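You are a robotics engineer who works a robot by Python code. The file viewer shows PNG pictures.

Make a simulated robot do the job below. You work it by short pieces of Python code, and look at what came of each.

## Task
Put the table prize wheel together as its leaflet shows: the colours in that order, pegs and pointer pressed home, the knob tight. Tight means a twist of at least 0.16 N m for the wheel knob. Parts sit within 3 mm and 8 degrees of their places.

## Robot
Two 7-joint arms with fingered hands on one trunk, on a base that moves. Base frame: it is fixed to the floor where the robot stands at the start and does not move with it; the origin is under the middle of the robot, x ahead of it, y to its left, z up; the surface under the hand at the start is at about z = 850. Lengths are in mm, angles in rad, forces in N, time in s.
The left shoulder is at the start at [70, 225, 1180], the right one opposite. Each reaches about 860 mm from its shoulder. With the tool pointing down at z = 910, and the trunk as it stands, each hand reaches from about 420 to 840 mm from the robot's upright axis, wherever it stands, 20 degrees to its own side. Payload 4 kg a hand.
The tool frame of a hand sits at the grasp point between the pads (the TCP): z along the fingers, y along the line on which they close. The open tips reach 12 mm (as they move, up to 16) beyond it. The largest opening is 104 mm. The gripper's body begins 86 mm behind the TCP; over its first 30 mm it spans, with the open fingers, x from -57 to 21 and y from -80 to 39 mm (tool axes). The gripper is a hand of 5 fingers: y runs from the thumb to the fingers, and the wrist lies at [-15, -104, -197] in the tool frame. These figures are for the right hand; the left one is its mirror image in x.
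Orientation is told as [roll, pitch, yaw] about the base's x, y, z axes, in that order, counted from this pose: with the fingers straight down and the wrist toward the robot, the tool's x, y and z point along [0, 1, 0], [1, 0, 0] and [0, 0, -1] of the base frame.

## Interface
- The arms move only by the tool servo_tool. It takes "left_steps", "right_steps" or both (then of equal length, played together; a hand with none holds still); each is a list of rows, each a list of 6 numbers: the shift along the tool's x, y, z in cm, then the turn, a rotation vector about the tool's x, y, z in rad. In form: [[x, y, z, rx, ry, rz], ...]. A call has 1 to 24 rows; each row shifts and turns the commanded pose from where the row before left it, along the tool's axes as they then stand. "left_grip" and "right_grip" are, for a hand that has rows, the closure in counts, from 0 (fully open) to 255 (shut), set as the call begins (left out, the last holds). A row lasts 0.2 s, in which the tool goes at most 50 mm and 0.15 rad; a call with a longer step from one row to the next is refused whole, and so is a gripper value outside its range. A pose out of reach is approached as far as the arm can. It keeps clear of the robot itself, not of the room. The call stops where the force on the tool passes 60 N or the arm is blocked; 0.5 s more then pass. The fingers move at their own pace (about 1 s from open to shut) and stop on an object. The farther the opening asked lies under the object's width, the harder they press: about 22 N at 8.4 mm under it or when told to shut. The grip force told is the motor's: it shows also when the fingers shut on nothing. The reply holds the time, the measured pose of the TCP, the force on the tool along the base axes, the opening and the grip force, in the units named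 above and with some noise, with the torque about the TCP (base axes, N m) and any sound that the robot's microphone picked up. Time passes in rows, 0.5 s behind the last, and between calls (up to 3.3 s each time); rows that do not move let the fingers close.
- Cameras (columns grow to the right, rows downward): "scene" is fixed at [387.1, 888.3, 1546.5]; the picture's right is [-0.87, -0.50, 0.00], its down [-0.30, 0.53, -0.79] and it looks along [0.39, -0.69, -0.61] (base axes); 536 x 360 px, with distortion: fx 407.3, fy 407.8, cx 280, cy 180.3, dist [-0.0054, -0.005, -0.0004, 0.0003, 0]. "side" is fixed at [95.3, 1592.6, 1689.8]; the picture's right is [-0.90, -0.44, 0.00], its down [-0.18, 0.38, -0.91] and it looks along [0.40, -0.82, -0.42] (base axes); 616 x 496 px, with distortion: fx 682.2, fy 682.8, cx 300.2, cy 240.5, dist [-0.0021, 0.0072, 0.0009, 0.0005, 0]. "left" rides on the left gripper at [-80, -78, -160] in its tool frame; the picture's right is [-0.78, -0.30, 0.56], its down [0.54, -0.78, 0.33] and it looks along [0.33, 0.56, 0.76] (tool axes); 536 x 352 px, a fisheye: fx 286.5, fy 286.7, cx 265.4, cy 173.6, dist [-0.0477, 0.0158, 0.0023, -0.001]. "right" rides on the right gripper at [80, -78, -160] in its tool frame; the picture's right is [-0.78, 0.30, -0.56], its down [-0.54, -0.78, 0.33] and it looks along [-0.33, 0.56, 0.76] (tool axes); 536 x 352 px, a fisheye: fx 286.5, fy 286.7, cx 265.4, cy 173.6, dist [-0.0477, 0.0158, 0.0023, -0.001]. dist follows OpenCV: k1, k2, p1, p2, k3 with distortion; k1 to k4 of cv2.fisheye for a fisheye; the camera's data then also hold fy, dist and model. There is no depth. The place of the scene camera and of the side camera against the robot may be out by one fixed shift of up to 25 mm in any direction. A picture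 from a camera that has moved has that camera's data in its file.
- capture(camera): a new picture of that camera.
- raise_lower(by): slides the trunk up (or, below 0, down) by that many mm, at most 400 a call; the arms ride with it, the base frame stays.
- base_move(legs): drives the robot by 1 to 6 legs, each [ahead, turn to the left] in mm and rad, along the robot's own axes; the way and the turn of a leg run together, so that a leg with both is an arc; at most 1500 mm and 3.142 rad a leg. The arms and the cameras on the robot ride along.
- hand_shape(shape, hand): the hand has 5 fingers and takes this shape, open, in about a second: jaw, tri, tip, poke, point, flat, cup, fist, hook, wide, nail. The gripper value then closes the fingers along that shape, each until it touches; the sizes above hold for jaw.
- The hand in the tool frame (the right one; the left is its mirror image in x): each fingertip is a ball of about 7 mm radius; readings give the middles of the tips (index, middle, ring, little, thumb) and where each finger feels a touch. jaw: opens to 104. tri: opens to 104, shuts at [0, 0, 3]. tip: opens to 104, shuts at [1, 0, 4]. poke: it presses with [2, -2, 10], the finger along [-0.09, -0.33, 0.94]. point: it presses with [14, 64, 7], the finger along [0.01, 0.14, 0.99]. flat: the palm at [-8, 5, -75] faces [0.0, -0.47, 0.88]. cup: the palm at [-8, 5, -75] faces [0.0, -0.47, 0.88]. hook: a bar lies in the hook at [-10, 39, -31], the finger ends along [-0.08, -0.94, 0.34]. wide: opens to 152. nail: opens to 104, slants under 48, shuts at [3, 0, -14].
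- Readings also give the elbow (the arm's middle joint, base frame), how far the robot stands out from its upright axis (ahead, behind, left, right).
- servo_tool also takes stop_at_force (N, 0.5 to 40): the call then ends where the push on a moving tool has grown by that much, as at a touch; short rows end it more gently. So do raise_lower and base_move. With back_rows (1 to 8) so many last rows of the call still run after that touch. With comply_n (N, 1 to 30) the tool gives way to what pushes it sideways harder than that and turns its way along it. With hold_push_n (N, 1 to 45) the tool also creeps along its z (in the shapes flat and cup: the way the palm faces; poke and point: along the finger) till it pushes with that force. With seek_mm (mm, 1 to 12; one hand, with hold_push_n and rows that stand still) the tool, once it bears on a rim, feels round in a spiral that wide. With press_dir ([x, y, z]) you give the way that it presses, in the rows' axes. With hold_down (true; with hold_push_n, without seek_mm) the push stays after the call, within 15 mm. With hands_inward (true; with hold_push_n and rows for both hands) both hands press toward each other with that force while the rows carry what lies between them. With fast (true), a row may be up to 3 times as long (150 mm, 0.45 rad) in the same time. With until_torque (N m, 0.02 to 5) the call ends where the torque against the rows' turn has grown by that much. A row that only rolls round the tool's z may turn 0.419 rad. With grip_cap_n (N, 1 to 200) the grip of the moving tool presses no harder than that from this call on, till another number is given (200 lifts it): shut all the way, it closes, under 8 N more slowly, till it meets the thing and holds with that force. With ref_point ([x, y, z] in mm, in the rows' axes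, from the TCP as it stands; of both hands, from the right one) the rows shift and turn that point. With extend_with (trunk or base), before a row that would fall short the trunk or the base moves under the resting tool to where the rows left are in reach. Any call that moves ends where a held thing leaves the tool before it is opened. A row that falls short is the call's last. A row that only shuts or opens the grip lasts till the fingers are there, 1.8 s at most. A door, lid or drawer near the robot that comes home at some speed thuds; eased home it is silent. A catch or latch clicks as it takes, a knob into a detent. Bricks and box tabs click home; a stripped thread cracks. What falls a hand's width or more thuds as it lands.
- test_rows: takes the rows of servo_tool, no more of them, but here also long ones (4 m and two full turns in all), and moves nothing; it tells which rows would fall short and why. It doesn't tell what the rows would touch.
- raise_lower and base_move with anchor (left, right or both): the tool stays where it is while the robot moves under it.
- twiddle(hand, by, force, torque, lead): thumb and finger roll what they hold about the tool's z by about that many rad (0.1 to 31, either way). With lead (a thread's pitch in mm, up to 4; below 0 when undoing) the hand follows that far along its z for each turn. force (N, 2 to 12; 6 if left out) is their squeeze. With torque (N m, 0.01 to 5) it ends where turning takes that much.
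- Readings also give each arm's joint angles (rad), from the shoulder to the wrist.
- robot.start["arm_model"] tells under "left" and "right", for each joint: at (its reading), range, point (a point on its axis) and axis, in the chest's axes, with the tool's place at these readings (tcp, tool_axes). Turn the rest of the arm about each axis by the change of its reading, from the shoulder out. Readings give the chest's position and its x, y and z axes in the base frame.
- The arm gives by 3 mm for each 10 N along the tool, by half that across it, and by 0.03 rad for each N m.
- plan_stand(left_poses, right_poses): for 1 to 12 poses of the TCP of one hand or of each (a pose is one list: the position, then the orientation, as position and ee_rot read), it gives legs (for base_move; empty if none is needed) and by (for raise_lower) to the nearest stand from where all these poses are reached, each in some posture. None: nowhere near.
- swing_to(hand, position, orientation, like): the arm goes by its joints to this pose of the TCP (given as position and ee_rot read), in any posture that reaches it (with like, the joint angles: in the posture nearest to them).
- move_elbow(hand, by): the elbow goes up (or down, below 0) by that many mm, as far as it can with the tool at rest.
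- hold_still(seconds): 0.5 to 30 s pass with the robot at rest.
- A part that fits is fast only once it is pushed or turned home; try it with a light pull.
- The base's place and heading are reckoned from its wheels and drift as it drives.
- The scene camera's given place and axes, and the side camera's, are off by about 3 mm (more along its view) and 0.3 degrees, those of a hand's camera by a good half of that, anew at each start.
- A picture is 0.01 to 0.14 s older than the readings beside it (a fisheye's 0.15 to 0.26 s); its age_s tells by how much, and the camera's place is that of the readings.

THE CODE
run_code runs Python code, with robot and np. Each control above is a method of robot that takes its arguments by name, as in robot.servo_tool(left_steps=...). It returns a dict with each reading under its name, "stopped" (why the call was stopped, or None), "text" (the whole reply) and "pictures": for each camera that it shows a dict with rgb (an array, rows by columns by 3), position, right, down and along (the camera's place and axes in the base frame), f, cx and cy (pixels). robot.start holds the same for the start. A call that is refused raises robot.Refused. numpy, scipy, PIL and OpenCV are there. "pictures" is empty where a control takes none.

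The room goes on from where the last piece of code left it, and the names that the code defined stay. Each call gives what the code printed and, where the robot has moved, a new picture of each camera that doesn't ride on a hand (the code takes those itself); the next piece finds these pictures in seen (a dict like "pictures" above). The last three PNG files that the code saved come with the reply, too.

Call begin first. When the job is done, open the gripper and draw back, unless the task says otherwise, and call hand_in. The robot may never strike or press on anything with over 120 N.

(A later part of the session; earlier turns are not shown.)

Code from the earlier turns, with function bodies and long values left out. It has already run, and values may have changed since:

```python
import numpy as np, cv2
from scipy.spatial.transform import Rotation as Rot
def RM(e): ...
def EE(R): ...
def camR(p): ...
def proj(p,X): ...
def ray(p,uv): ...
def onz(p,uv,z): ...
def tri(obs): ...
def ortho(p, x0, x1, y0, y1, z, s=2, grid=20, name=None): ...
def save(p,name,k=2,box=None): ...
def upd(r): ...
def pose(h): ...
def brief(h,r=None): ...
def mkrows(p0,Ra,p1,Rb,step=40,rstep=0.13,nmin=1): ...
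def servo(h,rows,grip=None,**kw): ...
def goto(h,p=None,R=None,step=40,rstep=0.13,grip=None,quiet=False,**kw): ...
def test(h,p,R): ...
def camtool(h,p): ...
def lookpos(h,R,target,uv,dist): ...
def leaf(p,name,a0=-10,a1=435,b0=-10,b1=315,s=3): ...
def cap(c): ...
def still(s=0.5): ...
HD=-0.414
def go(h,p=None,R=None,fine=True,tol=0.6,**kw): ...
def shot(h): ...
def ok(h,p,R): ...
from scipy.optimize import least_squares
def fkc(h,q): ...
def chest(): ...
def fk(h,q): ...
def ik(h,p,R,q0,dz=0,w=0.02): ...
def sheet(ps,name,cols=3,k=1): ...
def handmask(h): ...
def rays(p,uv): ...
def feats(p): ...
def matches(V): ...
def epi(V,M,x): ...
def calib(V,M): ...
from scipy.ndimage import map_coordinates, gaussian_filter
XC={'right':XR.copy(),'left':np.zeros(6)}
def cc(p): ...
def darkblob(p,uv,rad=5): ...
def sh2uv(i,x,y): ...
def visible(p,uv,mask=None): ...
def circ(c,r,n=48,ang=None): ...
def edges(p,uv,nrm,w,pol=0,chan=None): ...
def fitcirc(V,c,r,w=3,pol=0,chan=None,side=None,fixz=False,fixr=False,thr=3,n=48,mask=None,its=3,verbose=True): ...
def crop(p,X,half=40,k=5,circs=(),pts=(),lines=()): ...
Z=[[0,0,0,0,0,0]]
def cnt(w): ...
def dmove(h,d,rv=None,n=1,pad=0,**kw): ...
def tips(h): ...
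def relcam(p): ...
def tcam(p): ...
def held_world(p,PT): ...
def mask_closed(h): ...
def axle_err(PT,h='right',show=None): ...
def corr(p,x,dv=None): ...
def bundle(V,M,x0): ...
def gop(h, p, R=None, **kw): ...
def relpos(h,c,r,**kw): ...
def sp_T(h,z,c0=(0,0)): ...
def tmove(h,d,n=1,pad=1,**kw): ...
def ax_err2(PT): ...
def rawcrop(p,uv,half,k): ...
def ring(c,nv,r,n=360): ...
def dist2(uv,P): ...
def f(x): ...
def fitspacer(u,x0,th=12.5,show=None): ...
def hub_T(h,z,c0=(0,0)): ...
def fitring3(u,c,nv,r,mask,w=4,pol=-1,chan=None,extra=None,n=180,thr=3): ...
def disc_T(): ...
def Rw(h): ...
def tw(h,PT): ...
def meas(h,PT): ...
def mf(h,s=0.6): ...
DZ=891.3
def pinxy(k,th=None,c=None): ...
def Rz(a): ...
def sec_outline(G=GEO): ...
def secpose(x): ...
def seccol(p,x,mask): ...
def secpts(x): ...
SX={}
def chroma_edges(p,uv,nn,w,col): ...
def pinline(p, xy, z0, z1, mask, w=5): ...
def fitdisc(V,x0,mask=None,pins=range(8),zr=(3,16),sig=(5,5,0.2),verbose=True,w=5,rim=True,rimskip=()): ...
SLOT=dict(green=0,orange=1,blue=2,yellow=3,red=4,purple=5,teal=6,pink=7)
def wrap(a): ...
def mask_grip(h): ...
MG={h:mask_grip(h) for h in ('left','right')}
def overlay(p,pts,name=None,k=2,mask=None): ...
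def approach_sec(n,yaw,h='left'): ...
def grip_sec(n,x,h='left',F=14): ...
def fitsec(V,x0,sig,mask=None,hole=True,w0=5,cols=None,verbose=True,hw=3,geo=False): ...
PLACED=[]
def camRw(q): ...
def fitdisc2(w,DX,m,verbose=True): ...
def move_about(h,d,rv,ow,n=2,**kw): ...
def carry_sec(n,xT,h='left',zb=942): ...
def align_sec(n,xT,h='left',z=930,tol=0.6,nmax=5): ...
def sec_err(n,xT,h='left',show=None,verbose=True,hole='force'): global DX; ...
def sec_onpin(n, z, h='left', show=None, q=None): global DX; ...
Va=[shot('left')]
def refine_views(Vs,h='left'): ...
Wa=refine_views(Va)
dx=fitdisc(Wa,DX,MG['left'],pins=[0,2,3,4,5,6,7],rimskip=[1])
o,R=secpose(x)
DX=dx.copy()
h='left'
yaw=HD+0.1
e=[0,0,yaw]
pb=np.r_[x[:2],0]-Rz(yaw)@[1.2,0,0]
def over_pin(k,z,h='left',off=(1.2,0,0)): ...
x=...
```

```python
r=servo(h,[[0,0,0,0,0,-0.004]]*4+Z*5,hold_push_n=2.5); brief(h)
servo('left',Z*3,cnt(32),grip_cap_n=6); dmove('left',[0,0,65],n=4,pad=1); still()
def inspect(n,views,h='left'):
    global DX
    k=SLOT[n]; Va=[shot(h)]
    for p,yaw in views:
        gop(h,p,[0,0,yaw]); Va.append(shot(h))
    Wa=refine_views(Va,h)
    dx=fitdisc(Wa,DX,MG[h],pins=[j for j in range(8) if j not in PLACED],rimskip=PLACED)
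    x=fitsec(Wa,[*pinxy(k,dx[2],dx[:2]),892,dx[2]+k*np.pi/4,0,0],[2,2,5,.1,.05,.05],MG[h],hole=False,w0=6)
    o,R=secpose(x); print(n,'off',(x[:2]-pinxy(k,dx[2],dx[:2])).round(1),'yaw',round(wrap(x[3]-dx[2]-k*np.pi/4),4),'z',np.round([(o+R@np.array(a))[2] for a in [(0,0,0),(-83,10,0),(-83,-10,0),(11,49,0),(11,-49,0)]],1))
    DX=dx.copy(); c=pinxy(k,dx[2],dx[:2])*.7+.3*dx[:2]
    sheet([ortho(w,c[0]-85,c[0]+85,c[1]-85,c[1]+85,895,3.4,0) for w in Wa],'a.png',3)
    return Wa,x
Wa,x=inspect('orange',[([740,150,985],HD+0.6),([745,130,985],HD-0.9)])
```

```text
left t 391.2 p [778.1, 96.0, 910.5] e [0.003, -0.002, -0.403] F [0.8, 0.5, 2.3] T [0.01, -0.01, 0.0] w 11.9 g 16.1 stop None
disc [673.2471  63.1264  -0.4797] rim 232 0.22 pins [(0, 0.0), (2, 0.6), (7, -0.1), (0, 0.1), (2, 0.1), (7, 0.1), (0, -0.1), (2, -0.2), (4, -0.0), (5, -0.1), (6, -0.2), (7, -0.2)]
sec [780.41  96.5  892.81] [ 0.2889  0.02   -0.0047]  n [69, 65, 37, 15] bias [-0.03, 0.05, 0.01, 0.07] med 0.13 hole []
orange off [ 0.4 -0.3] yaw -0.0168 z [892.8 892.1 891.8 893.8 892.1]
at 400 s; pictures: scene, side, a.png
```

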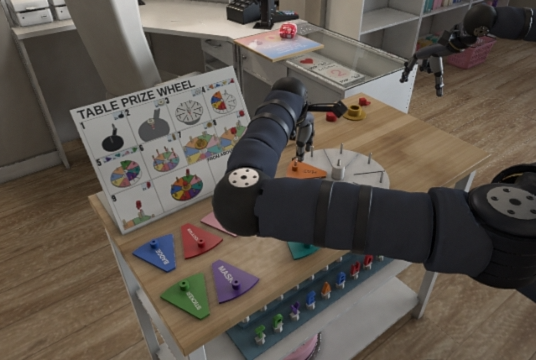

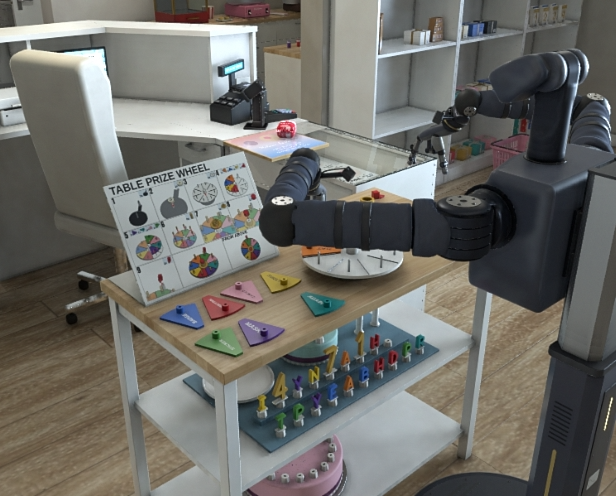

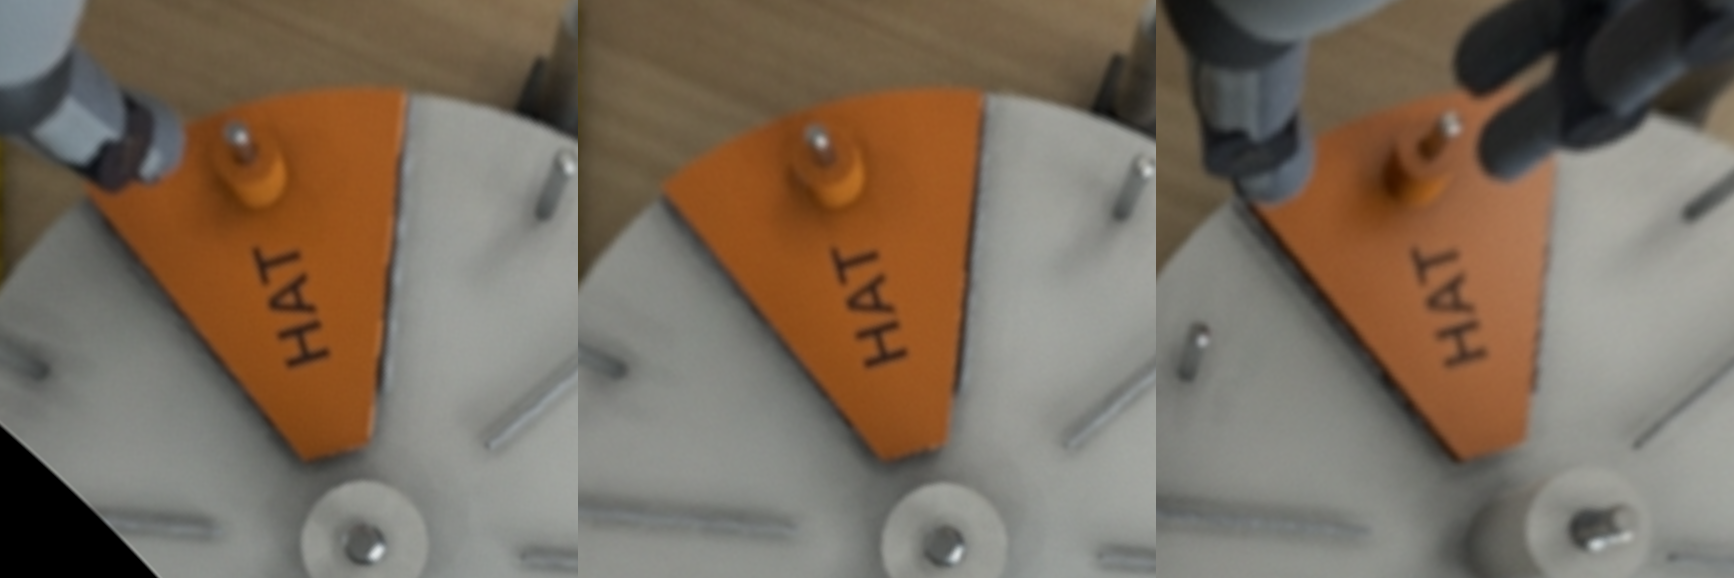

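```python
def pick_sec(n,yaw,h='left'):
    x=approach_sec(n,yaw,h); xT,q=grip_sec(n,x,h,F=16); return xT,q
def approach_sec(n,yaw,h='left'):
    e=[0,0,yaw]; bo=Rz(yaw)@[1.2,0,0]; p=np.r_[SX[n][:2],0]-bo
    z0=pose(h)[0][2]
    if z0<980: dmove(h,[0,0,985-z0],n=3)
    g,t=ok(h,p+[0,0,985],e); assert g,t
    gop(h,p+[0,0,985],e,grip=cnt(36),rstep=0.14); gop(h,p+[0,0,896],e,step=30)
    q=shot(h); x=fitsec([cc(q)],[*SX[n][:2],850,SX[n][3],0,0],[5,5,.1,.1,.0005,.0005],MG[h],hole='force',w0=7); SX[n]=x
    t=held_world(q,[1.2,0,0]); d=x[:2]-t[:2]; print('d',d.round(1),t.round(1))
    rv=Rot.from_matrix(RM(e)@pose(h)[1].T).as_rotvec()
    dmove(h,[d[0],d[1],878-t[2]],rv=rv,n=3,pad=1); still()
    q=shot(h); x=fitsec([cc(q)],x,[5,5,.1,.1,.0005,.0005],MG[h],hole='force',verbose=False); t=held_world(q,[1.2,0,0]); d=x[:2]-t[:2]; print('d',d.round(1),t.round(1))
    r=dmove(h,[d[0]*.8,d[1]*.8,867.8-t[2]],n=6,stop_at_force=3); print(r['stopped']); still(); brief(h)
    return x
def thread_sec(n,xT,h='left'):
    assert carry_sec(n,xT,h)
    xT,d,rv,ow=align_sec(n,xT,h)
    r=dmove(h,[d[0]*.5,d[1]*.5,910-ow[2]],n=12,stop_at_force=2.5); F=mf(h); zb=meas(h,xT[:3])[2]; print(r['stopped'],F,zb)
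    return xT,zb
def yaw_fix(n,xT,zt,h='left'):
    zb=meas(h,xT[:3])[2]; x,er=sec_onpin(n,zb,h); ow=tw(h,xT[:3])
    r=move_about(h,[0,0,zt-zb],np.array([0,0,er]),ow,n=max(3,int(abs(zt-zb)/2)),stop_at_force=4); F=mf(h); print(r['stopped'],F)
    return er
n='blue'; xT,q=pick_sec(n,HD-0.7)
xT,zb=thread_sec(n,xT)
if zb<915:
    yaw_fix(n,xT,900); x,er=sec_onpin(n,900,show='a.png')
```

```text
sec [947.04 461.99 850.76] [-0.4035 -0.      0.    ]  n [18, 24, 8, 5] bias [-0.1, -0.09, -0.23, -0.19] med 0.18 hole [0.4 0.1]
d [ 0.9 -2. ] [946.1 464.  896.2]
d [0.5 0.2] [946.5 462.5 877.4]
None
left t 409.2 p [947.9, 462.9, 867.3] e [0.003, 0.002, -1.114] F [-0.2, 0.5, 1.9] T [0.0, -0.02, 0.02] w 34.9 g 0.0 stop None
left t 411.7 p [947.9, 462.7, 867.2] e [0.005, 0.002, -1.114] F [1.0, -1.2, 0.6] T [-0.03, -0.02, -0.01] w 10.4 g 15.8 stop None
tips [[-8.3, 12.3, 4.0], [9.0, 10.7, 3.5]] [0.3, -12.0, 2.2] touch [[-4.7, 9.0, 3.2], [6.4, 7.5, 6.2], None, None, [-0.3, -6.9, 3.0]]
[0.41, 0.25, -0.56]
sec [  0.83  -1.45 -17.01] [ 0.7473 -0.0247  0.0147]  n [18, 24, 4, 5] bias [0.11, 0.08, 0.52, -0.46] med 0.11 hole [0.3 0. ]
left t 421.0 p [724.0, 162.5, 958.7] e [0.026, -0.02, 0.343] F [-0.5, -0.2, 0.1] T [0.02, 0.01, 0.01] w 10.4 g 15.5 stop None
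  held [725.2 163.6 940.5] d [-0.74 -1.46] rv [-0.0309  0.0151 -0.0151] th -0.4825
  held [724.3 162.2 931.5] d [0.53 0.26] rv [-0.0028 -0.0016 -0.0011] th -0.4819
None [-0.06  0.06 -0.19] 908.4731928742283
  onpin z 907.8 off [-0.1 -0.7] yaw err 0.0519 th -0.4847 tcp z 926.3
None [-0.08  0.64 -0.43]
  onpin z 900.6 off [-0.6 -1.5] yaw err -0.015 th -0.4842 tcp z 918.6
at 427 s; pictures: scene, side, a.png
```

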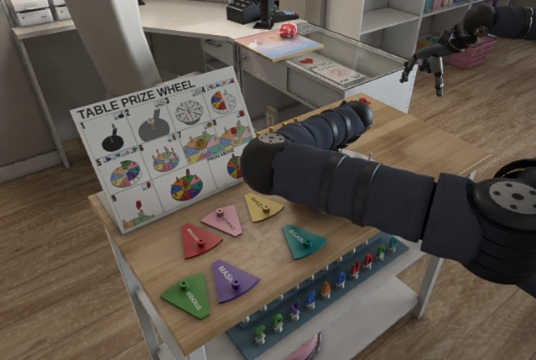

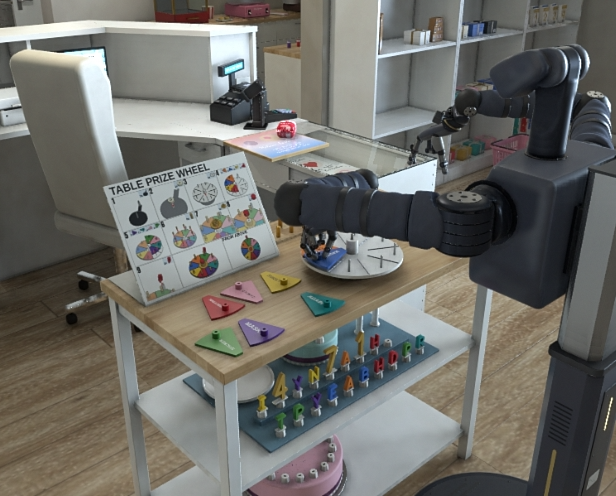

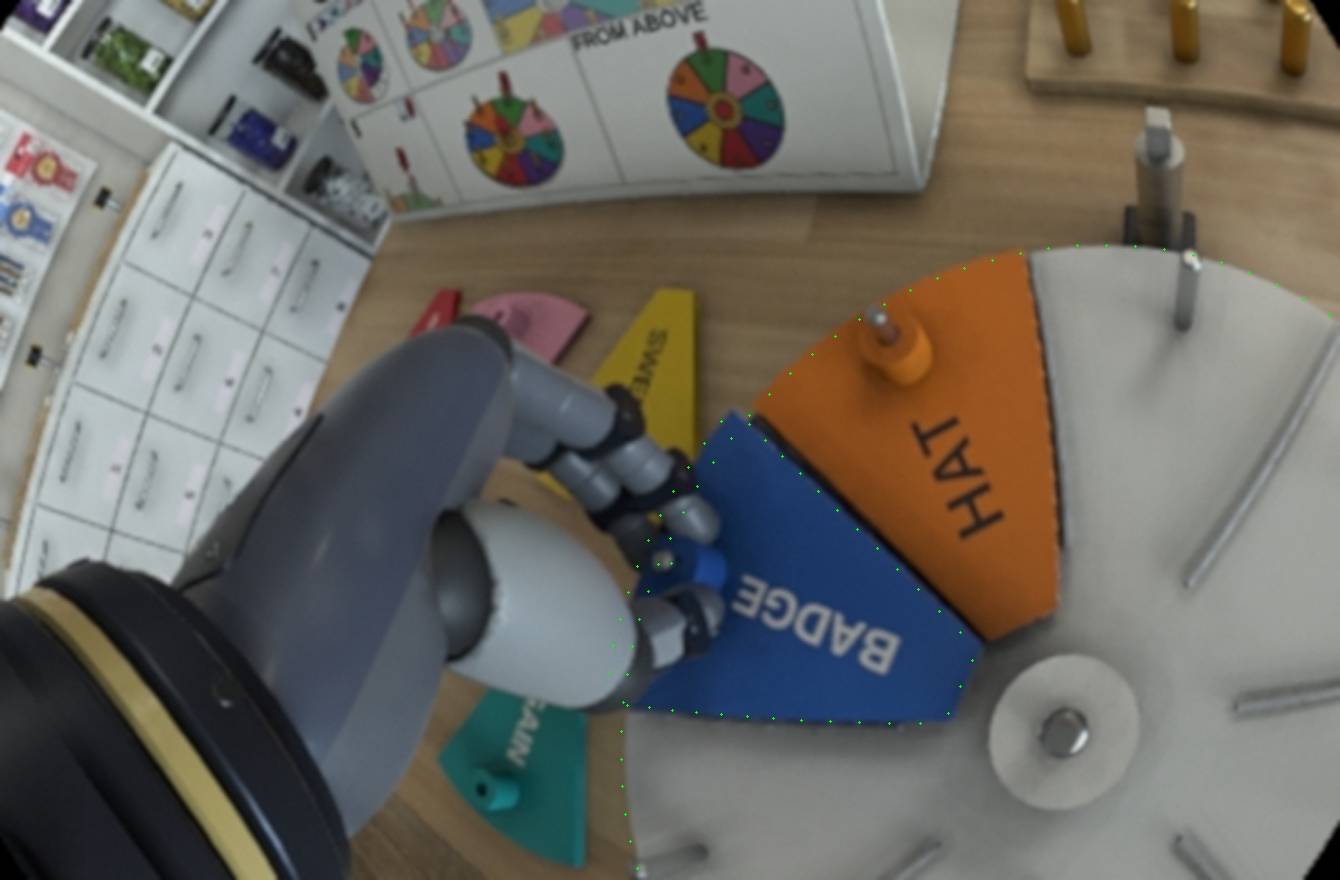

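```python
def seat_sec(n,xT,h='left',push=2.5):
    er=yaw_fix(n,xT,896.5,h)
    zb=meas(h,xT[:3])[2]; x,er=sec_onpin(n,zb,h)
    ow=tw(h,xT[:3]); move_about(h,[0,0,0],np.array([0,0,er]),ow,n=2,pad=1)
    r=servo(h,Z*9,hold_push_n=push); zb=meas(h,xT[:3])[2]; print('pressed zb',zb.round(1),r[h+'_wrist_force'])
    x,er=sec_onpin(n,zb,h)
    sg=1 if er>0 else -1
    for a in ([sg*0.04,-sg*0.08,sg*0.04]):
        m=int(abs(a)/0.004); r=servo(h,[[0,0,0,0,0,-np.sign(a)*0.004]]*m+Z*2,hold_push_n=push)
        zb=meas(h,xT[:3])[2]; print('wiggle',a,'zb',zb.round(1),r[h+'_wrist_force'],r[h+'_wrist_torque']); x,er=sec_onpin(n,zb,h)
    return zb
zb=seat_sec(n,xT)
x,er=sec_onpin(n,891.3,show='a.png')
```

```text
onpin z 900.7 off [-0.5 -1.5] yaw err -0.0146 th -0.4839 tcp z 918.6
None [1.04 1.46 0.43]
  onpin z 896.0 off [-0.3 -1.3] yaw err -0.0424 th -0.4784 tcp z 914.1
pressed zb 891.5 [0.7, 0.7, 2.9]
  onpin z 891.1 off [ 3.7 -0.6] yaw err 0.0362 th -0.4512 tcp z 909.3
wiggle 0.04 zb 890.4 [0.3, 0.0, 2.3] [0.05, -0.03, 0.03]
  onpin z 889.8 off [ 5.7 -0.5] yaw err 0.0348 th -0.4375 tcp z 908.2
wiggle -0.08 zb 890.8 [0.9, 1.3, 0.4] [0.03, 0.02, -0.01]
  onpin z 890.9 off [ 5.5 -1.6] yaw err 0.0533 th -0.4375 tcp z 908.7
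wiggle 0.04 zb 890.5 [0.5, 1.2, 2.5] [0.04, -0.02, -0.02]
  onpin z 890.4 off [ 5.  -0.5] yaw err 0.0433 th -0.4433 tcp z 908.3
  onpin z 890.3 off [ 5.  -0.5] yaw err 0.0438 th -0.443 tcp z 908.3
at 441 s; pictures: scene, side, a.png
```

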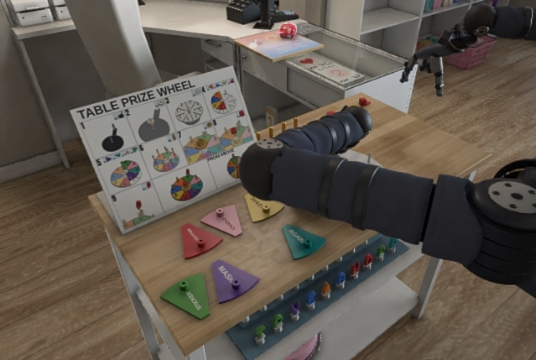

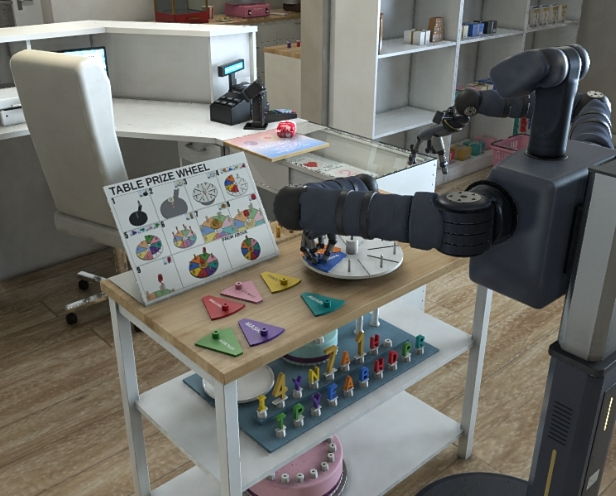

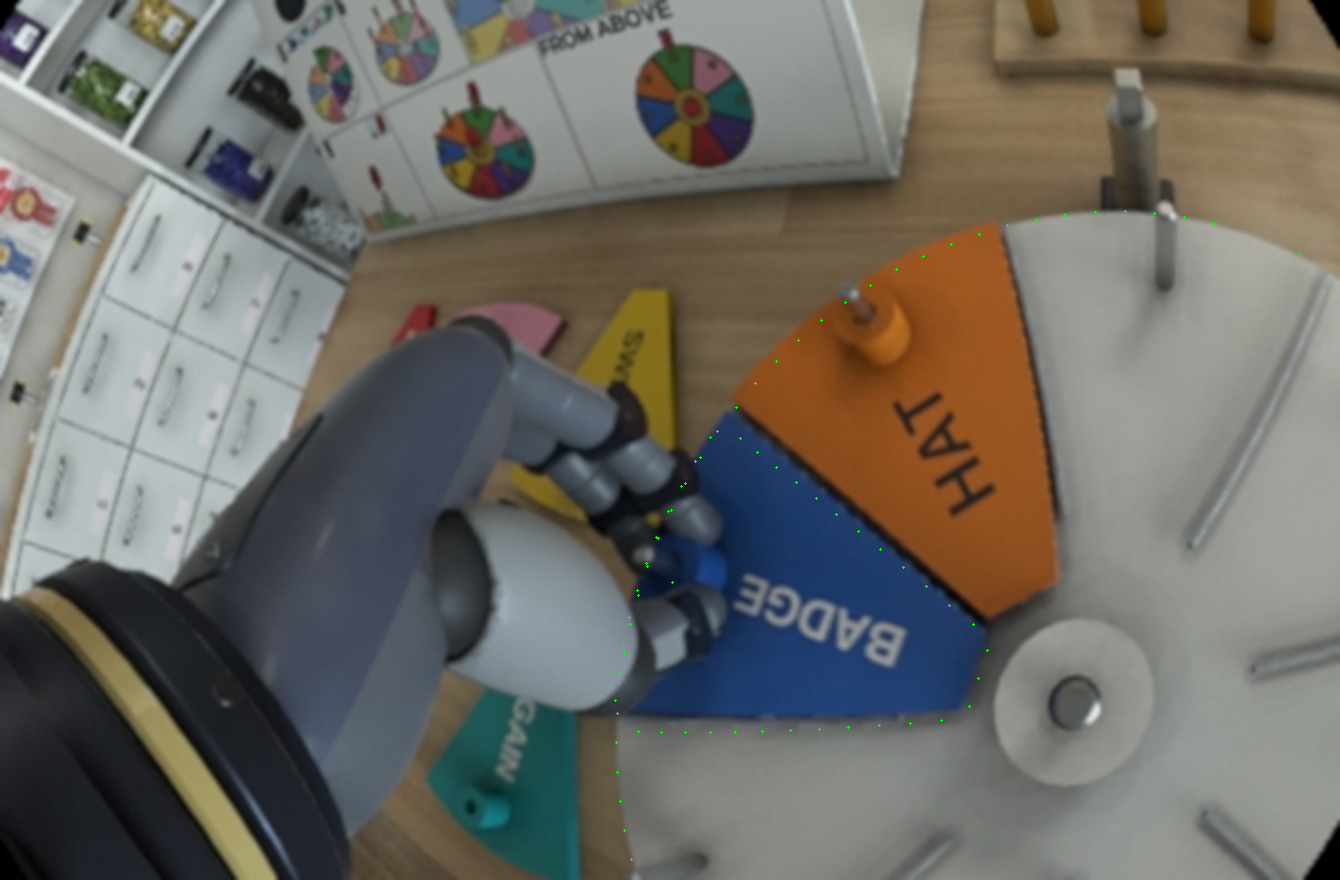

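```python
NAME={v:k for k,v in SLOT.items()}
def ribline(p,c,a,r0,r1,mask,w):
    d=np.array([np.cos(a),np.sin(a)]); rs=np.linspace(r0,r1,14); P=np.c_[c+rs[:,None]*d,np.full(14,DZ+2)]; uv=proj(p,P)
    if not visible(p,uv,mask).all(): return None
    t=uv[-1]-uv[0]; t/=np.linalg.norm(t); n=np.array([t[1],-t[0]]); s=np.arange(-w-6,w+6.01,.25); Q=uv[:,None]+s[None,:,None]*n
    g=map_coordinates(p['rgb'].astype(float).mean(2),[Q[...,1],Q[...,0]],order=1).mean(0)
    from scipy.ndimage import gaussian_filter1d
    hp=gaussian_filter1d(abs(gaussian_filter1d(g,2,order=1))*4,7); m=abs(s)<=w; k=np.argmax(hp*m)
    if hp[k]<1.5 or abs(s[k])>=w: return None
    return proj(p,P.mean(0))+s[k]*n,n,(r0+r1)/2
def fitwheel(V,x0,mask,skip=(),sig=(2,2,0.1),verbose=True,w=6):
    x=np.array(x0,float); x0=x.copy(); P2,N2,K=sec_outline(); sel=(K<2)&(P2[:,0]>-45)|(K==2); P2,N2,K=P2[sel],N2[sel],K[sel]
    for it in range(3):
        D=[];PL=[];RB_=[];SE=[]; ww=w if it==0 else 2.5
        for p in V:
            P,a=circ([*x[:2],DZ],135.1,160); uv=proj(p,P); tg=np.roll(uv,-1,0)-np.roll(uv,1,0); nn=np.stack([tg[:,1],-tg[:,0]],1); nn/=np.linalg.norm(nn,axis=1)[:,None]+1e-9
            nn*=np.sign(((proj(p,circ([*x[:2],DZ],136,160)[0])-uv)*nn).sum(1))[:,None]
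            m=visible(p,uv,mask)&(((P[:,:2]-p['position'][:2])*np.c_[np.cos(a),np.sin(a)]).sum(1)>0)
            kk=np.round((a-x[2])/(np.pi/4)).astype(int)%8; m&=~np.isin(kk,list(PLACED)+list(skip))
            if m.sum()>3:
                e,st=edges(p,uv[m],nn[m],4 if it==0 else 2,-1,[-1,0,1.3]); g=st>3; D.append((p,a[m][g],e[g],nn[m][g]))
            for k in range(8):
                if k in skip: continue
                if k not in PLACED:
                    o=pinline(p,pinxy(k,x[2],x[:2]),DZ+2,DZ+11,mask,ww)
                    if o: PL.append((p,k)+o)
                    if (k+1)%8 not in PLACED and (k+1)%8 not in skip:
                        for r0,r1 in ((52,88),(88,126)):
                            o=ribline(p,x[:2],x[2]+(k+.5)*np.pi/4,r0,r1,mask,ww)
                            if o: RB_.append((p,k)+o)
                else:
                    xs=[*pinxy(k,x[2],x[:2]),DZ,x[2]+k*np.pi/4,0,0]; o,R=secpose(xs); N=np.c_[N2,np.zeros(len(N2))]@R.T
                    W_=np.c_[P2,np.full(len(P2),4.)]@R.T+o; face=((np.asarray(p['position'])-W_)*N).sum(1)>0
                    uv=proj(p,W_); tg=proj(p,W_+np.cross([0,0,1],N)*.5)-uv; nn=np.stack([tg[:,1],-tg[:,0]],1); nn/=np.linalg.norm(nn,axis=1)[:,None]+1e-9
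                    nn*=np.sign(((proj(p,W_+N*.5)-uv)*nn).sum(1))[:,None]; m=visible(p,uv,mask)&~(face&(K==2))
                    if m.sum()<6: continue
                    import warnings
                    with warnings.catch_warnings():
                        warnings.simplefilter('ignore'); col=seccol(p,xs,mask)
                    if np.isnan(col).any(): continue
                    # top edge: brightest-to-dark step from the inside
                    e,st=edges(p,uv[m],nn[m],min(ww,4),-1,col/np.linalg.norm(col)); g=st>2.5
                    ar=(K[m]==2)
                    if ar.any():
                        e2,g2=chroma_edges(p,uv[m][ar],nn[m][ar],min(ww,4),col); e[ar]=e2; g[ar]=g2
                    if g.sum()>3: SE.append((p,k,P2[m][g],e[g],nn[m][g]))
        def f(y,parts=False):
            r1=[((proj(p,circ([*y[:2],DZ],135.1,ang=a)[0])-e)*nn).sum(1) for p,a,e,nn in D]
            r2=[[3*(proj(p,[*pinxy(k,y[2],y[:2]),z])-e)@n] for p,k,e,n,z in PL]
            r3=[[1.0*(proj(p,[*(y[:2]+r*np.array([np.cos(y[2]+(k+.5)*np.pi/4),np.sin(y[2]+(k+.5)*np.pi/4)])),DZ+2])-e)@n] for p,k,e,n,r in RB_]
            r4=[0.4*((proj(p,np.c_[Q,np.full(len(Q),4.2)]@Rz(y[2]+k*np.pi/4).T+[*pinxy(k,y[2],y[:2]),DZ])-e)*nn).sum(1) for p,k,Q,e,nn in SE]
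            if parts: return r1,r2,r3,r4
            return np.r_[np.concatenate(r1+r2+r3+r4+[[]])/0.4,(y-x0)/np.array(sig)]
        s=least_squares(f,x,loss='soft_l1',x_scale=[1,1,.01]); x=s.x
    if verbose:
        r1,r2,r3,r4=f(x,True)
        print('wheel',x.round(4),'rim',sum(map(len,r1)),'pins',[(q[1],round(float(r[0]/3),1)) for q,r in zip(PL,r2)],'ribs',[round(float(r[0]),1) for r in r3],'sec',[(q[1],len(r),round(float(np.median(abs(r))/.4),2)) for q,r in zip(SE,r4)])
    return x
DX[2]=-0.48
for w in Wa: fitwheel([w],DX,MG['left'])
servo('left',Z*3,cnt(32),grip_cap_n=6); dmove('left',[0,0,65],n=4,pad=1); still(); PLACED.append(2)
def inspect(n,views,h='left',name='a.png'):
    global DX
    k=SLOT[n]; Va=[shot(h)]
    for p,yaw in views:
        gop(h,p,[0,0,yaw]); Va.append(shot(h))
    Wa=refine_views(Va,h)
    for w in Wa: fitwheel([w],DX,MG[h])
    dx=fitwheel(Wa,DX,MG[h],verbose=False); print(dx)
    for k in PLACED:
        try: x=fitsec(Wa,[*pinxy(k,dx[2],dx[:2]),892,dx[2]+k*np.pi/4,0,0],[2,2,5,.1,.05,.05],MG[h],hole=False,w0=4,verbose=False)
        except Exception as ex_: print(k,'not seen'); continue
        o,R=secpose(x); print(NAME[k],'off',(x[:2]-pinxy(k,dx[2],dx[:2])).round(1),'yaw',round(wrap(x[3]-dx[2]-k*np.pi/4),4),'z',np.round([(o+R@np.array(a))[2] for a in [(0,0,0),(-83,10,0),(-83,-10,0),(11,49,0),(11,-49,0)]],1))
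    DX=dx.copy(); k=SLOT[n]; c=pinxy(k,dx[2],dx[:2])*.7+.3*dx[:2]
    sheet([ortho(w,c[0]-100,c[0]+100,c[1]-100,c[1]+100,895.5,3,0) for w in Wa],name,3)
    return Wa
Wa=inspect('blue',[([700,230,985],HD+0.5),([720,200,985],HD-0.8)])
```

```text
wheel [673.2229  62.9964  -0.4802] rim 54 pins [(0, -0.3), (2, 0.3), (7, -0.2)] ribs [0.3, -0.0] sec [(1, 41, 0.61)]
wheel [673.1654  62.906   -0.4793] rim 48 pins [(0, -0.1), (2, 0.2), (7, -0.0)] ribs [-0.5, -0.8] sec [(1, 50, 0.64)]
wheel [673.4325  63.3442  -0.4805] rim 130 pins [(0, 0.1), (2, 0.1), (4, 0.2), (5, -0.1), (6, -0.1), (7, -0.1)] ribs [-0.5, 0.0, 0.0, 0.3, 0.5, 0.3, 0.3, -0.5, 0.0, 0.0, 0.0] sec [(1, 25, 0.64)]
wheel [673.2357  63.3119  -0.4562] rim 35 pins [(0, -0.2), (3, -0.1)] ribs [-0.2, -1.0] sec [(1, 50, 0.54), (2, 42, 0.77)]
wheel [673.7401  62.3335  -0.4573] rim 63 pins [(0, -0.2)] ribs [0.2, 0.2, 0.7, -1.3, -0.5] sec [(1, 50, 0.83), (2, 52, 0.42)]
wheel [673.8087  63.4351  -0.4558] rim 89 pins [(0, 0.3), (3, 0.3), (4, -0.1), (5, -0.3), (6, -0.1), (7, -0.1)] ribs [-0.0, -0.0, -0.0, 0.2, 0.2, 0.2, 0.2, 0.2] sec [(1, 9, 0.45), (2, 34, 0.77)]
[673.77332843  62.93142508  -0.45552182]
orange off [-0.5  0.2] yaw -0.013 z [893.4 894.9 894.1 895.3 891.3]
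blue off [-0.3 -1.2] yaw -0.0175 z [892.4 892.2 892.7 891.2 893.6]
at 451 s; pictures: scene, side, a.png
```

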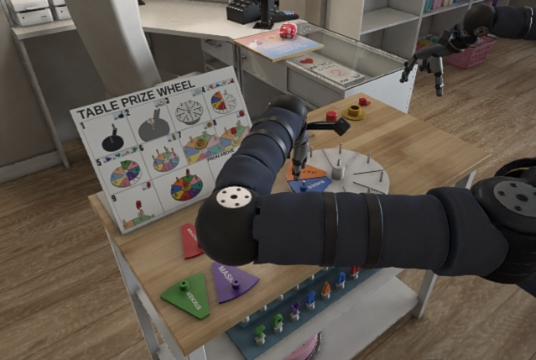

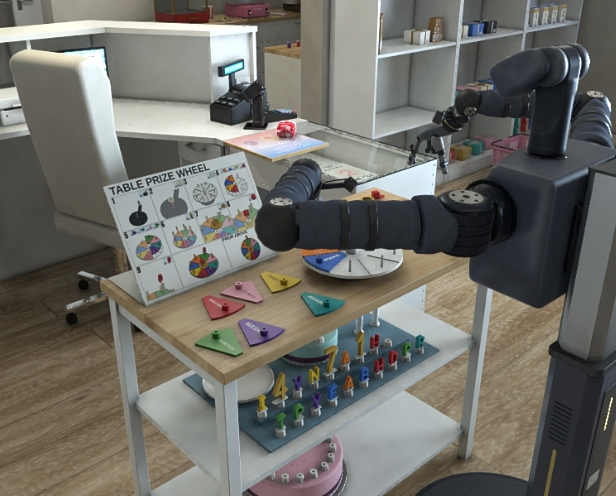

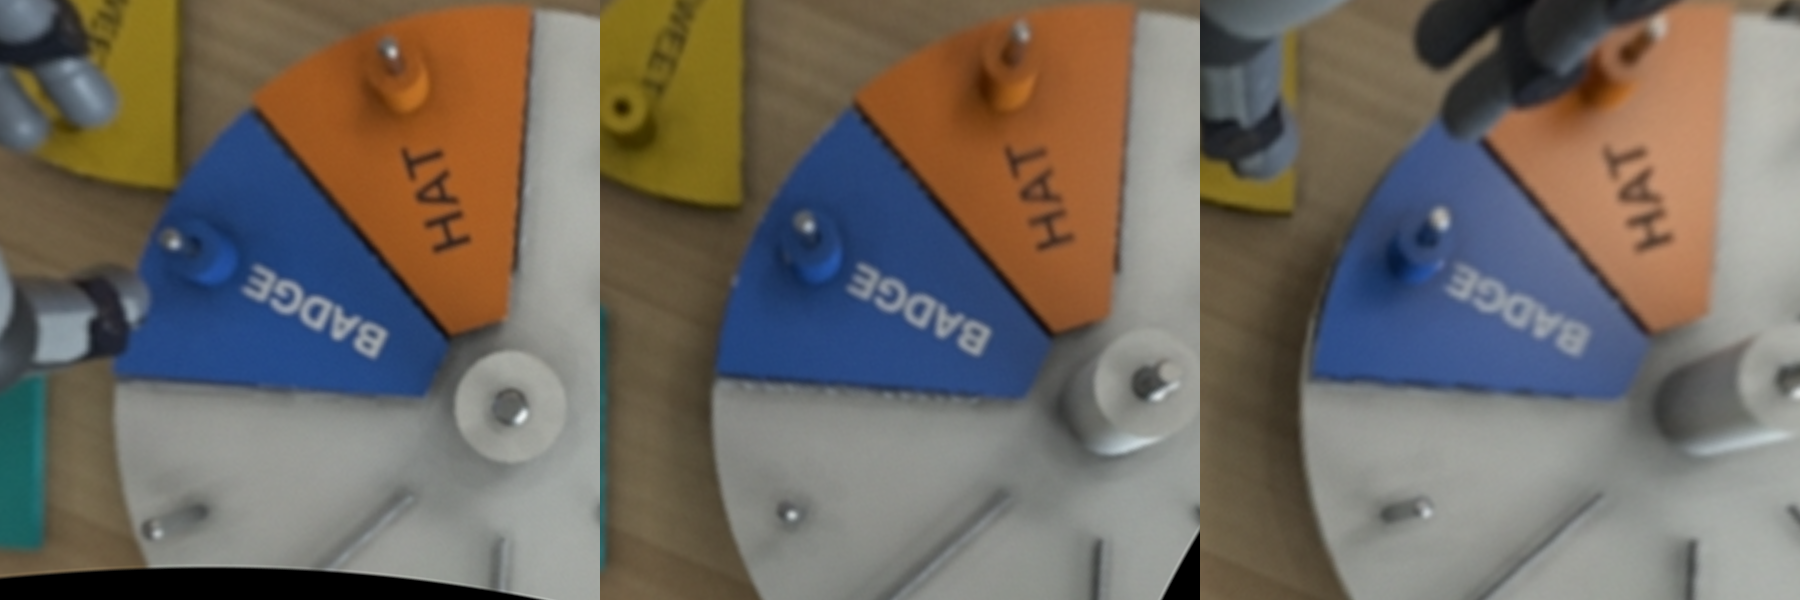

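```python
CUR={'k':None}
def fitdisc2(w,DX,m,verbose=True): return fitwheel([w],DX,m,skip=[CUR['k']],verbose=verbose)
def place_sec(n,yaw,h='left'):
    CUR['k']=SLOT[n]
    xT,q=pick_sec(n,yaw,h)
    xT,zb=thread_sec(n,xT,h)
    if zb>914: print('NOT ON PIN'); return xT,False
    yaw_fix(n,xT,900,h); x,er=sec_onpin(n,900,h,show='b.png')
    return xT,True
n='yellow'; xT,okk=place_sec(n,HD+0.7)
```

```text
sec [788.44 235.63 850.03] [ 2.7363 -0.     -0.    ]  n [24, 12, 9, 5] bias [-0.08, 0.03, 0.15, -0.15] med 0.13 hole [ 0.2 -0.1]
d [-1.   0.6] [789.4 235.  896.9]
d [0.1 0.2] [788.3 234.9 876.9]
None
left t 459.2 p [787.5, 235.4, 867.8] e [-0.001, 0.005, 0.288] F [0.4, -0.5, 0.5] T [0.01, 0.01, 0.01] w 36.1 g 0.1 stop None
left t 462.3 p [787.5, 235.5, 868.0] e [-0.001, 0.005, 0.288] F [0.2, 0.1, -0.2] T [-0.01, 0.01, 0.01] w 9.8 g 11.2 stop None
tips [[-8.8, 11.9, 3.9], [8.9, 9.6, 3.9]] [0.1, -11.2, 2.7] touch [[-4.9, 8.0, 3.2], [5.7, 6.6, 5.2], None, None, [0.7, -7.1, 3.7]]
[0.01, 0.11, -0.23]
sec [  0.27  -1.2  -17.76] [ 2.3925 -0.0043  0.0344]  n [24, 9, 6, 5] bias [-0.08, -0.05, 0.34, 0.11] med 0.18 hole [ 0.5 -0.3]
left t 469.1 p [638.4, 169.4, 957.9] e [0.005, -0.036, -0.492] F [-0.6, 0.0, -0.2] T [0.04, -0.02, -0.01] w 9.5 g 11.0 stop None
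  held [638.2 167.2 940.9] d [-0.87  2.46] rv [ 0.0066  0.0193 -0.0395] th -0.4551
  held [637.  169.6 930. ] d [-0.25 -0.6 ] rv [-0.01    0.0168 -0.0071] th -0.4553
  held [637.  169.6 931.5] d [ 0.28 -0.89] rv [-0.0089  0.003   0.0315] th -0.455
  held [637.3 169.1 931.1] d [ 0.03 -0.73] rv [ 0.0021 -0.0011  0.0017] th -0.4549
  held [636.5 167.8 929.1] d [0.1  0.14] rv [-0.0008 -0.0015 -0.0011] th -0.4565
None [ 0.83 -1.46 -0.06] 909.2754807227984
  onpin z 908.7 off [-1.3 -1.3] yaw err -0.0224 th -0.4719 tcp z 925.4
None [ 0.96 -2.51  0.48]
  onpin z 899.2 off [-1.2 -0.6] yaw err 0.0187 th -0.4679 tcp z 916.9
at 480 s; pictures: scene, side, b.png
```

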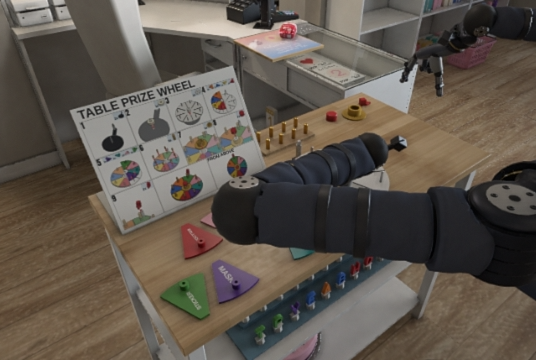

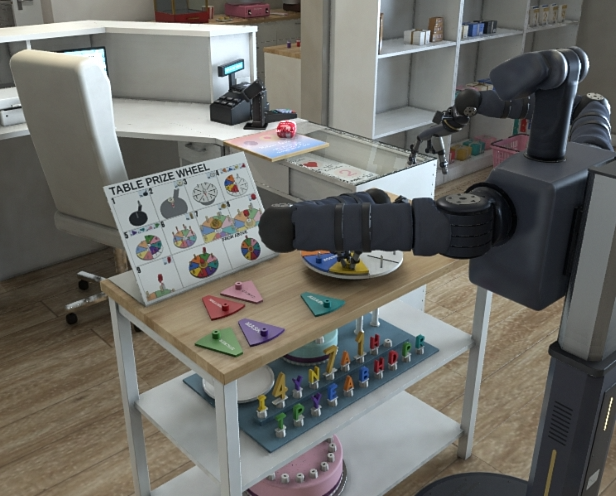

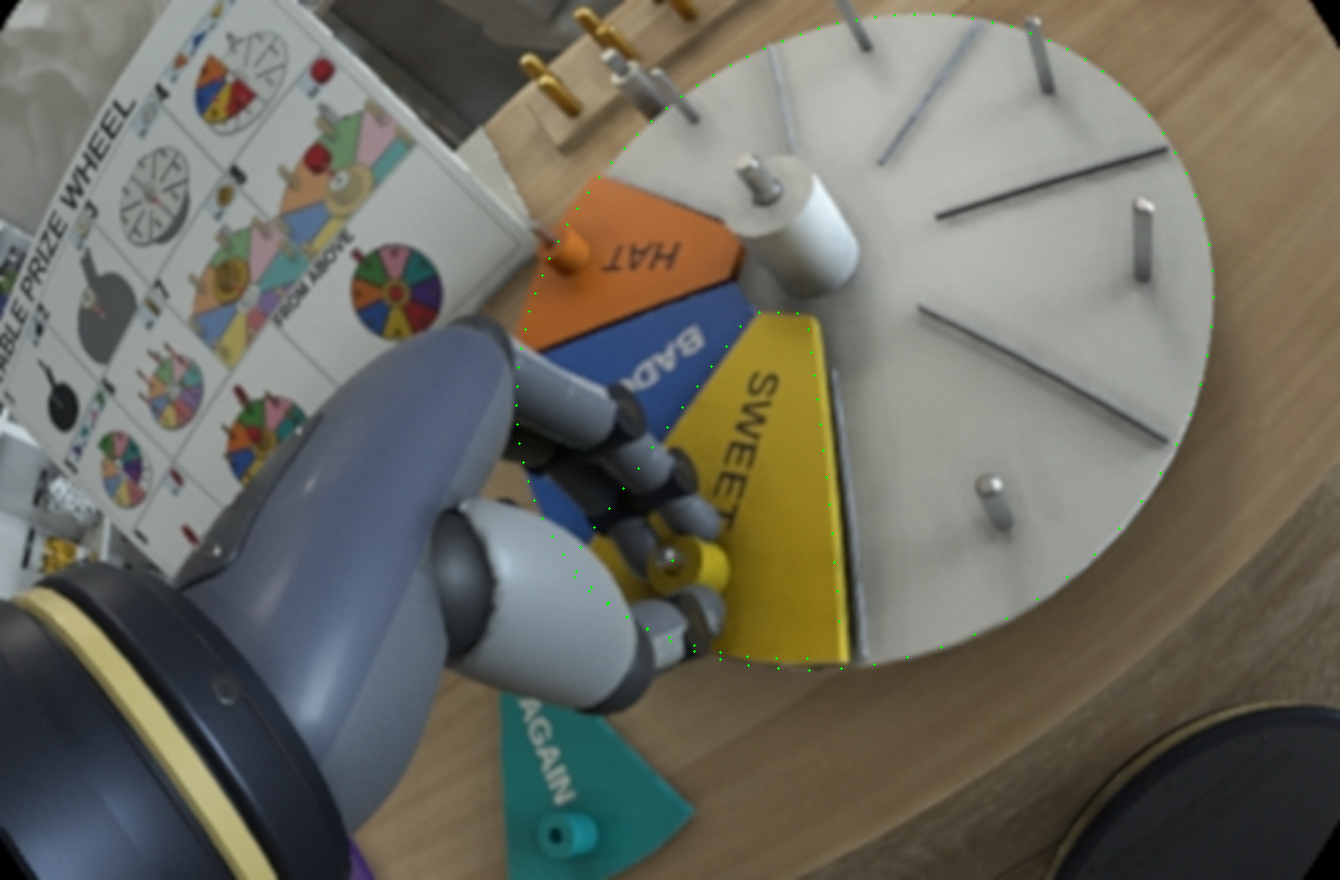

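```python
def relieve(h,k=0.35,thr=1.0):
    F=mf(h)
    if np.hypot(*F[:2])>thr: dmove(h,[F[0]*k,F[1]*k,0],pad=1); print('relieve',F,mf(h))
def release_sec(n,h='left'):
    servo(h,Z*3,cnt(32),grip_cap_n=6); dmove(h,[0,0,70],n=4,pad=1); still(); PLACED.append(SLOT[n])
relieve('left')
zb=seat_sec(n,xT); release_sec(n)
Wa=inspect(n,[([660,190,985],HD+0.7),([680,170,985],HD-0.8)])
```

```text
relieve [ 0.72 -2.87  0.41] [ 0.82 -1.04 -0.39]
  onpin z 900.7 off [-2.  -1.3] yaw err 0.0132 th -0.4648 tcp z 916.3
None [ 0.5  -0.9   0.15]
  onpin z 898.6 off [-1.9 -1.5] yaw err 0.003 th -0.464 tcp z 913.6
pressed zb 892.8 [0.0, 0.6, 1.5]
  onpin z 892.5 off [-1.3 -0.1] yaw err -0.001 th -0.4624 tcp z 908.9
wiggle -0.04 zb 892.7 [0.0, 0.7, 2.5] [0.01, -0.02, 0.05]
  onpin z 892.7 off [-1.4  0.4] yaw err 0.0081 th -0.4598 tcp z 908.8
wiggle 0.08 zb 893.3 [0.5, -0.5, 1.1] [0.02, 0.0, -0.01]
  onpin z 893.1 off [-1.   1.3] yaw err -0.0057 th -0.4566 tcp z 909.4
wiggle -0.04 zb 892.0 [0.2, 1.1, 1.8] [0.06, 0.02, 0.02]
  onpin z 892.1 off [-1.3 -0.1] yaw err -0.0083 th -0.4611 tcp z 908.1
wheel [673.8075  62.3982  -0.4763] rim 73 pins [(0, -0.0), (4, -0.9), (5, -0.1), (6, -0.1), (7, -0.1)] ribs [0.7, 0.8, 0.5, 0.5, 0.0, -1.5, 0.3, 0.3] sec [(1, 28, 1.0), (3, 16, 0.87)]
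wheel [674.0589  62.4126  -0.4771] rim 50 pins [(0, -0.1)] ribs [0.5, 0.8, 1.3, -0.2, -1.2] sec [(1, 51, 0.47), (2, 50, 0.45), (3, 52, 0.78)]
wheel [673.8951  61.8712  -0.4784] rim 75 pins [(0, -0.4), (4, 0.0), (5, 0.0), (6, -0.3), (7, -0.4)] ribs [0.5, 0.5, 0.5, 0.2, -2.3, -0.0, 0.2] sec [(2, 22, 0.14), (3, 30, 0.53)]
[673.92741089  62.23083215  -0.47720542]
numpy/_core/fromnumeric.py:3860: RuntimeWarning: Mean of empty slice.
  return _methods._mean(a, axis=axis, dtype=dtype,
numpy/_core/_methods.py:136: RuntimeWarning: invalid value encountered in divide
  ret = um.true_divide(
orange off [0.  0.4] yaw -0.0151 z [892.8 894.9 894.5 893.5 891.7]
blue off [ 0.4 -0.7] yaw -0.017 z [891.6 894.4 894.2 891.8 890.8]
yellow off [ 0.5 -0.8] yaw 0.0067 z [891.6 892.4 892.7 890.7 892.3]
at 506 s; pictures: scene, side, a.png
```

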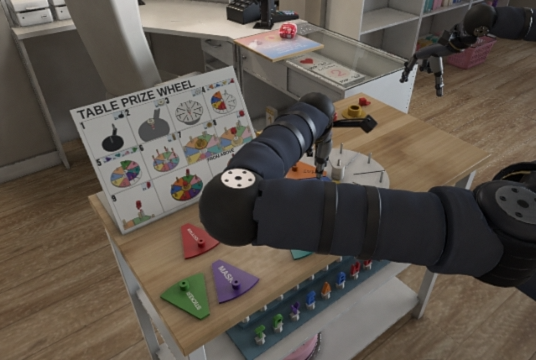

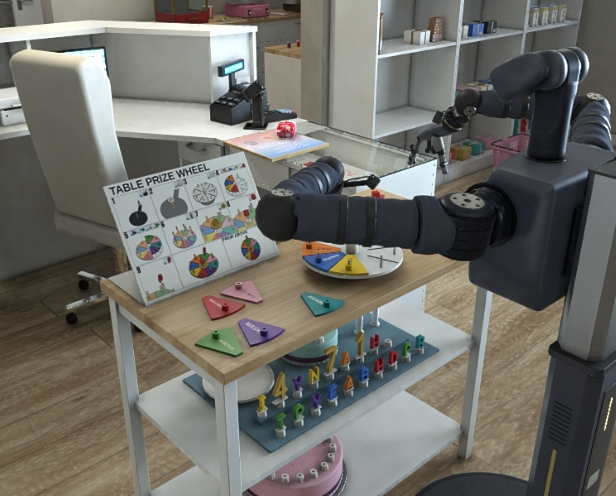

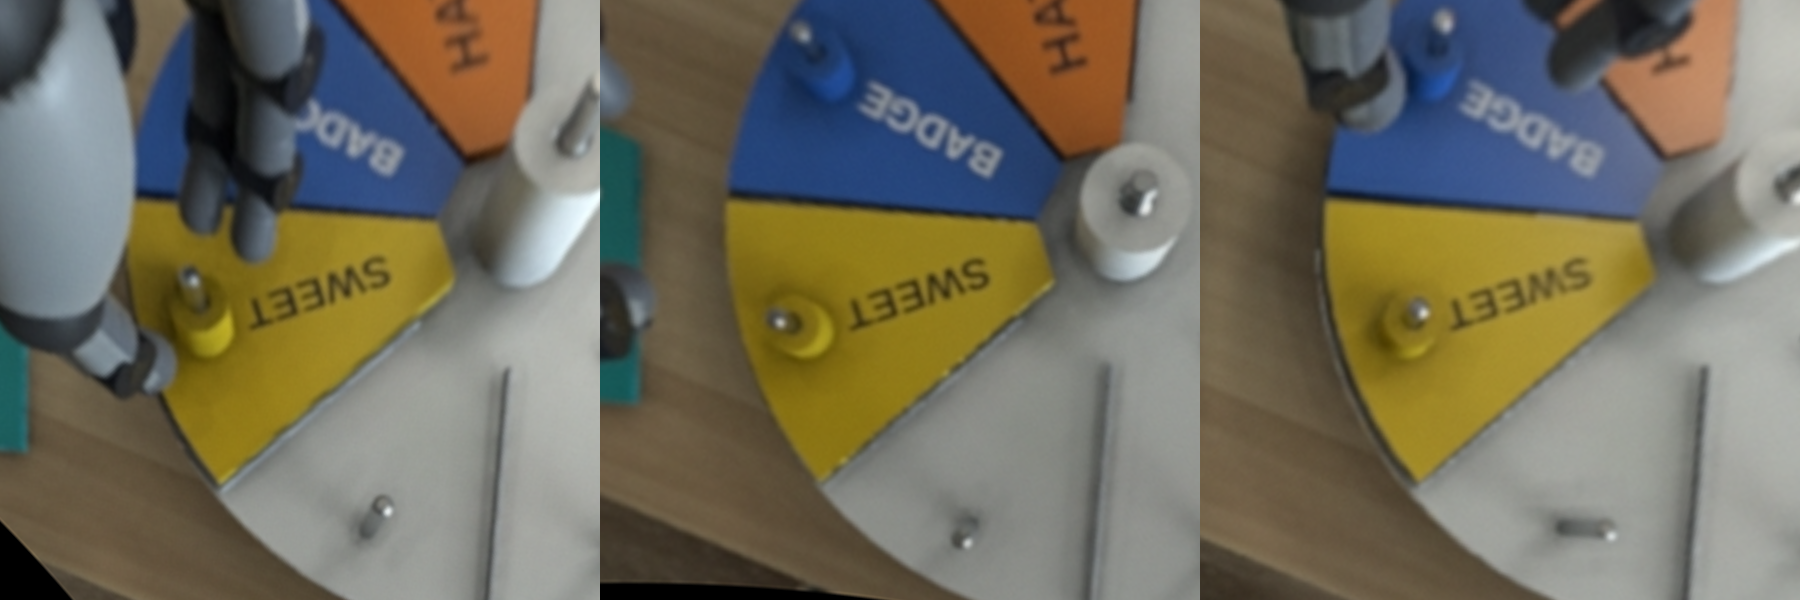

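```python
import warnings; warnings.simplefilter('ignore')
n='red'; xT,okk=place_sec(n,HD+0.7)
if okk:
    relieve('left'); zb=seat_sec(n,xT)
    if zb<893.3:
        release_sec(n); Wa=inspect(n,[([600,120,985],HD+0.9),([640,100,985],HD-0.6)])
```

```text
sec [856.85 406.96 849.99] [ 2.7405 -0.      0.    ]  n [24, 12, 9, 5] bias [-0.04, 0.09, 0.1, 0.04] med 0.1 hole [ 0.3 -0.1]
d [1.2 1.1] [855.6 405.9 895.4]
d [-0.6 -0.5] [857.  407.1 877.1]
None
left t 514.4 p [855.5, 407.7, 868.4] e [-0.001, 0.003, 0.287] F [1.1, -0.3, 0.7] T [0.01, 0.01, 0.0] w 35.1 g 0.0 stop None
left t 517.3 p [855.5, 407.8, 868.8] e [-0.003, -0.001, 0.287] F [-0.6, 0.1, 0.8] T [0.03, -0.03, 0.03] w 9.6 g 16.1 stop None
tips [[-9.0, 9.6, 3.8], [8.1, 10.4, 4.3]] [-0.1, -12.1, 2.2] touch [[-6.0, 7.3, 5.2], [4.7, 8.1, 6.2], None, None, [0.3, -7.0, 2.2]]
[0.07, 0.21, -0.53]
sec [ -0.2   -0.66 -18.31] [2.3947 0.0357 0.0456]  n [24, 8, 6, 5] bias [-0.08, -0.11, 0.26, 0.11] med 0.11 hole [ 1.3 -0.2]
left t 525.0 p [573.5, 112.9, 960.3] e [-0.04, -0.043, 0.273] F [0.5, 0.4, -0.4] T [-0.02, 0.04, -0.02] w 8.8 g 15.7 stop None
  held [576.3 111.7 942.5] d [-1.85  2.52] rv [0.0128 0.0362 0.0132] th -0.4805
  held [574.6 114.5 929.9] d [0.24 0.02] rv [ 0.009  -0.0021 -0.0036] th -0.4815
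stopped in row 6 (left hand): the force on the tool changed by as much as was asked; the commanded pose now lies on the row's line, as far along as the tool got [-0.23  0.05 -0.38] 923.0364853264554
NOT ON PIN
at 529 s; pictures: scene, side
```

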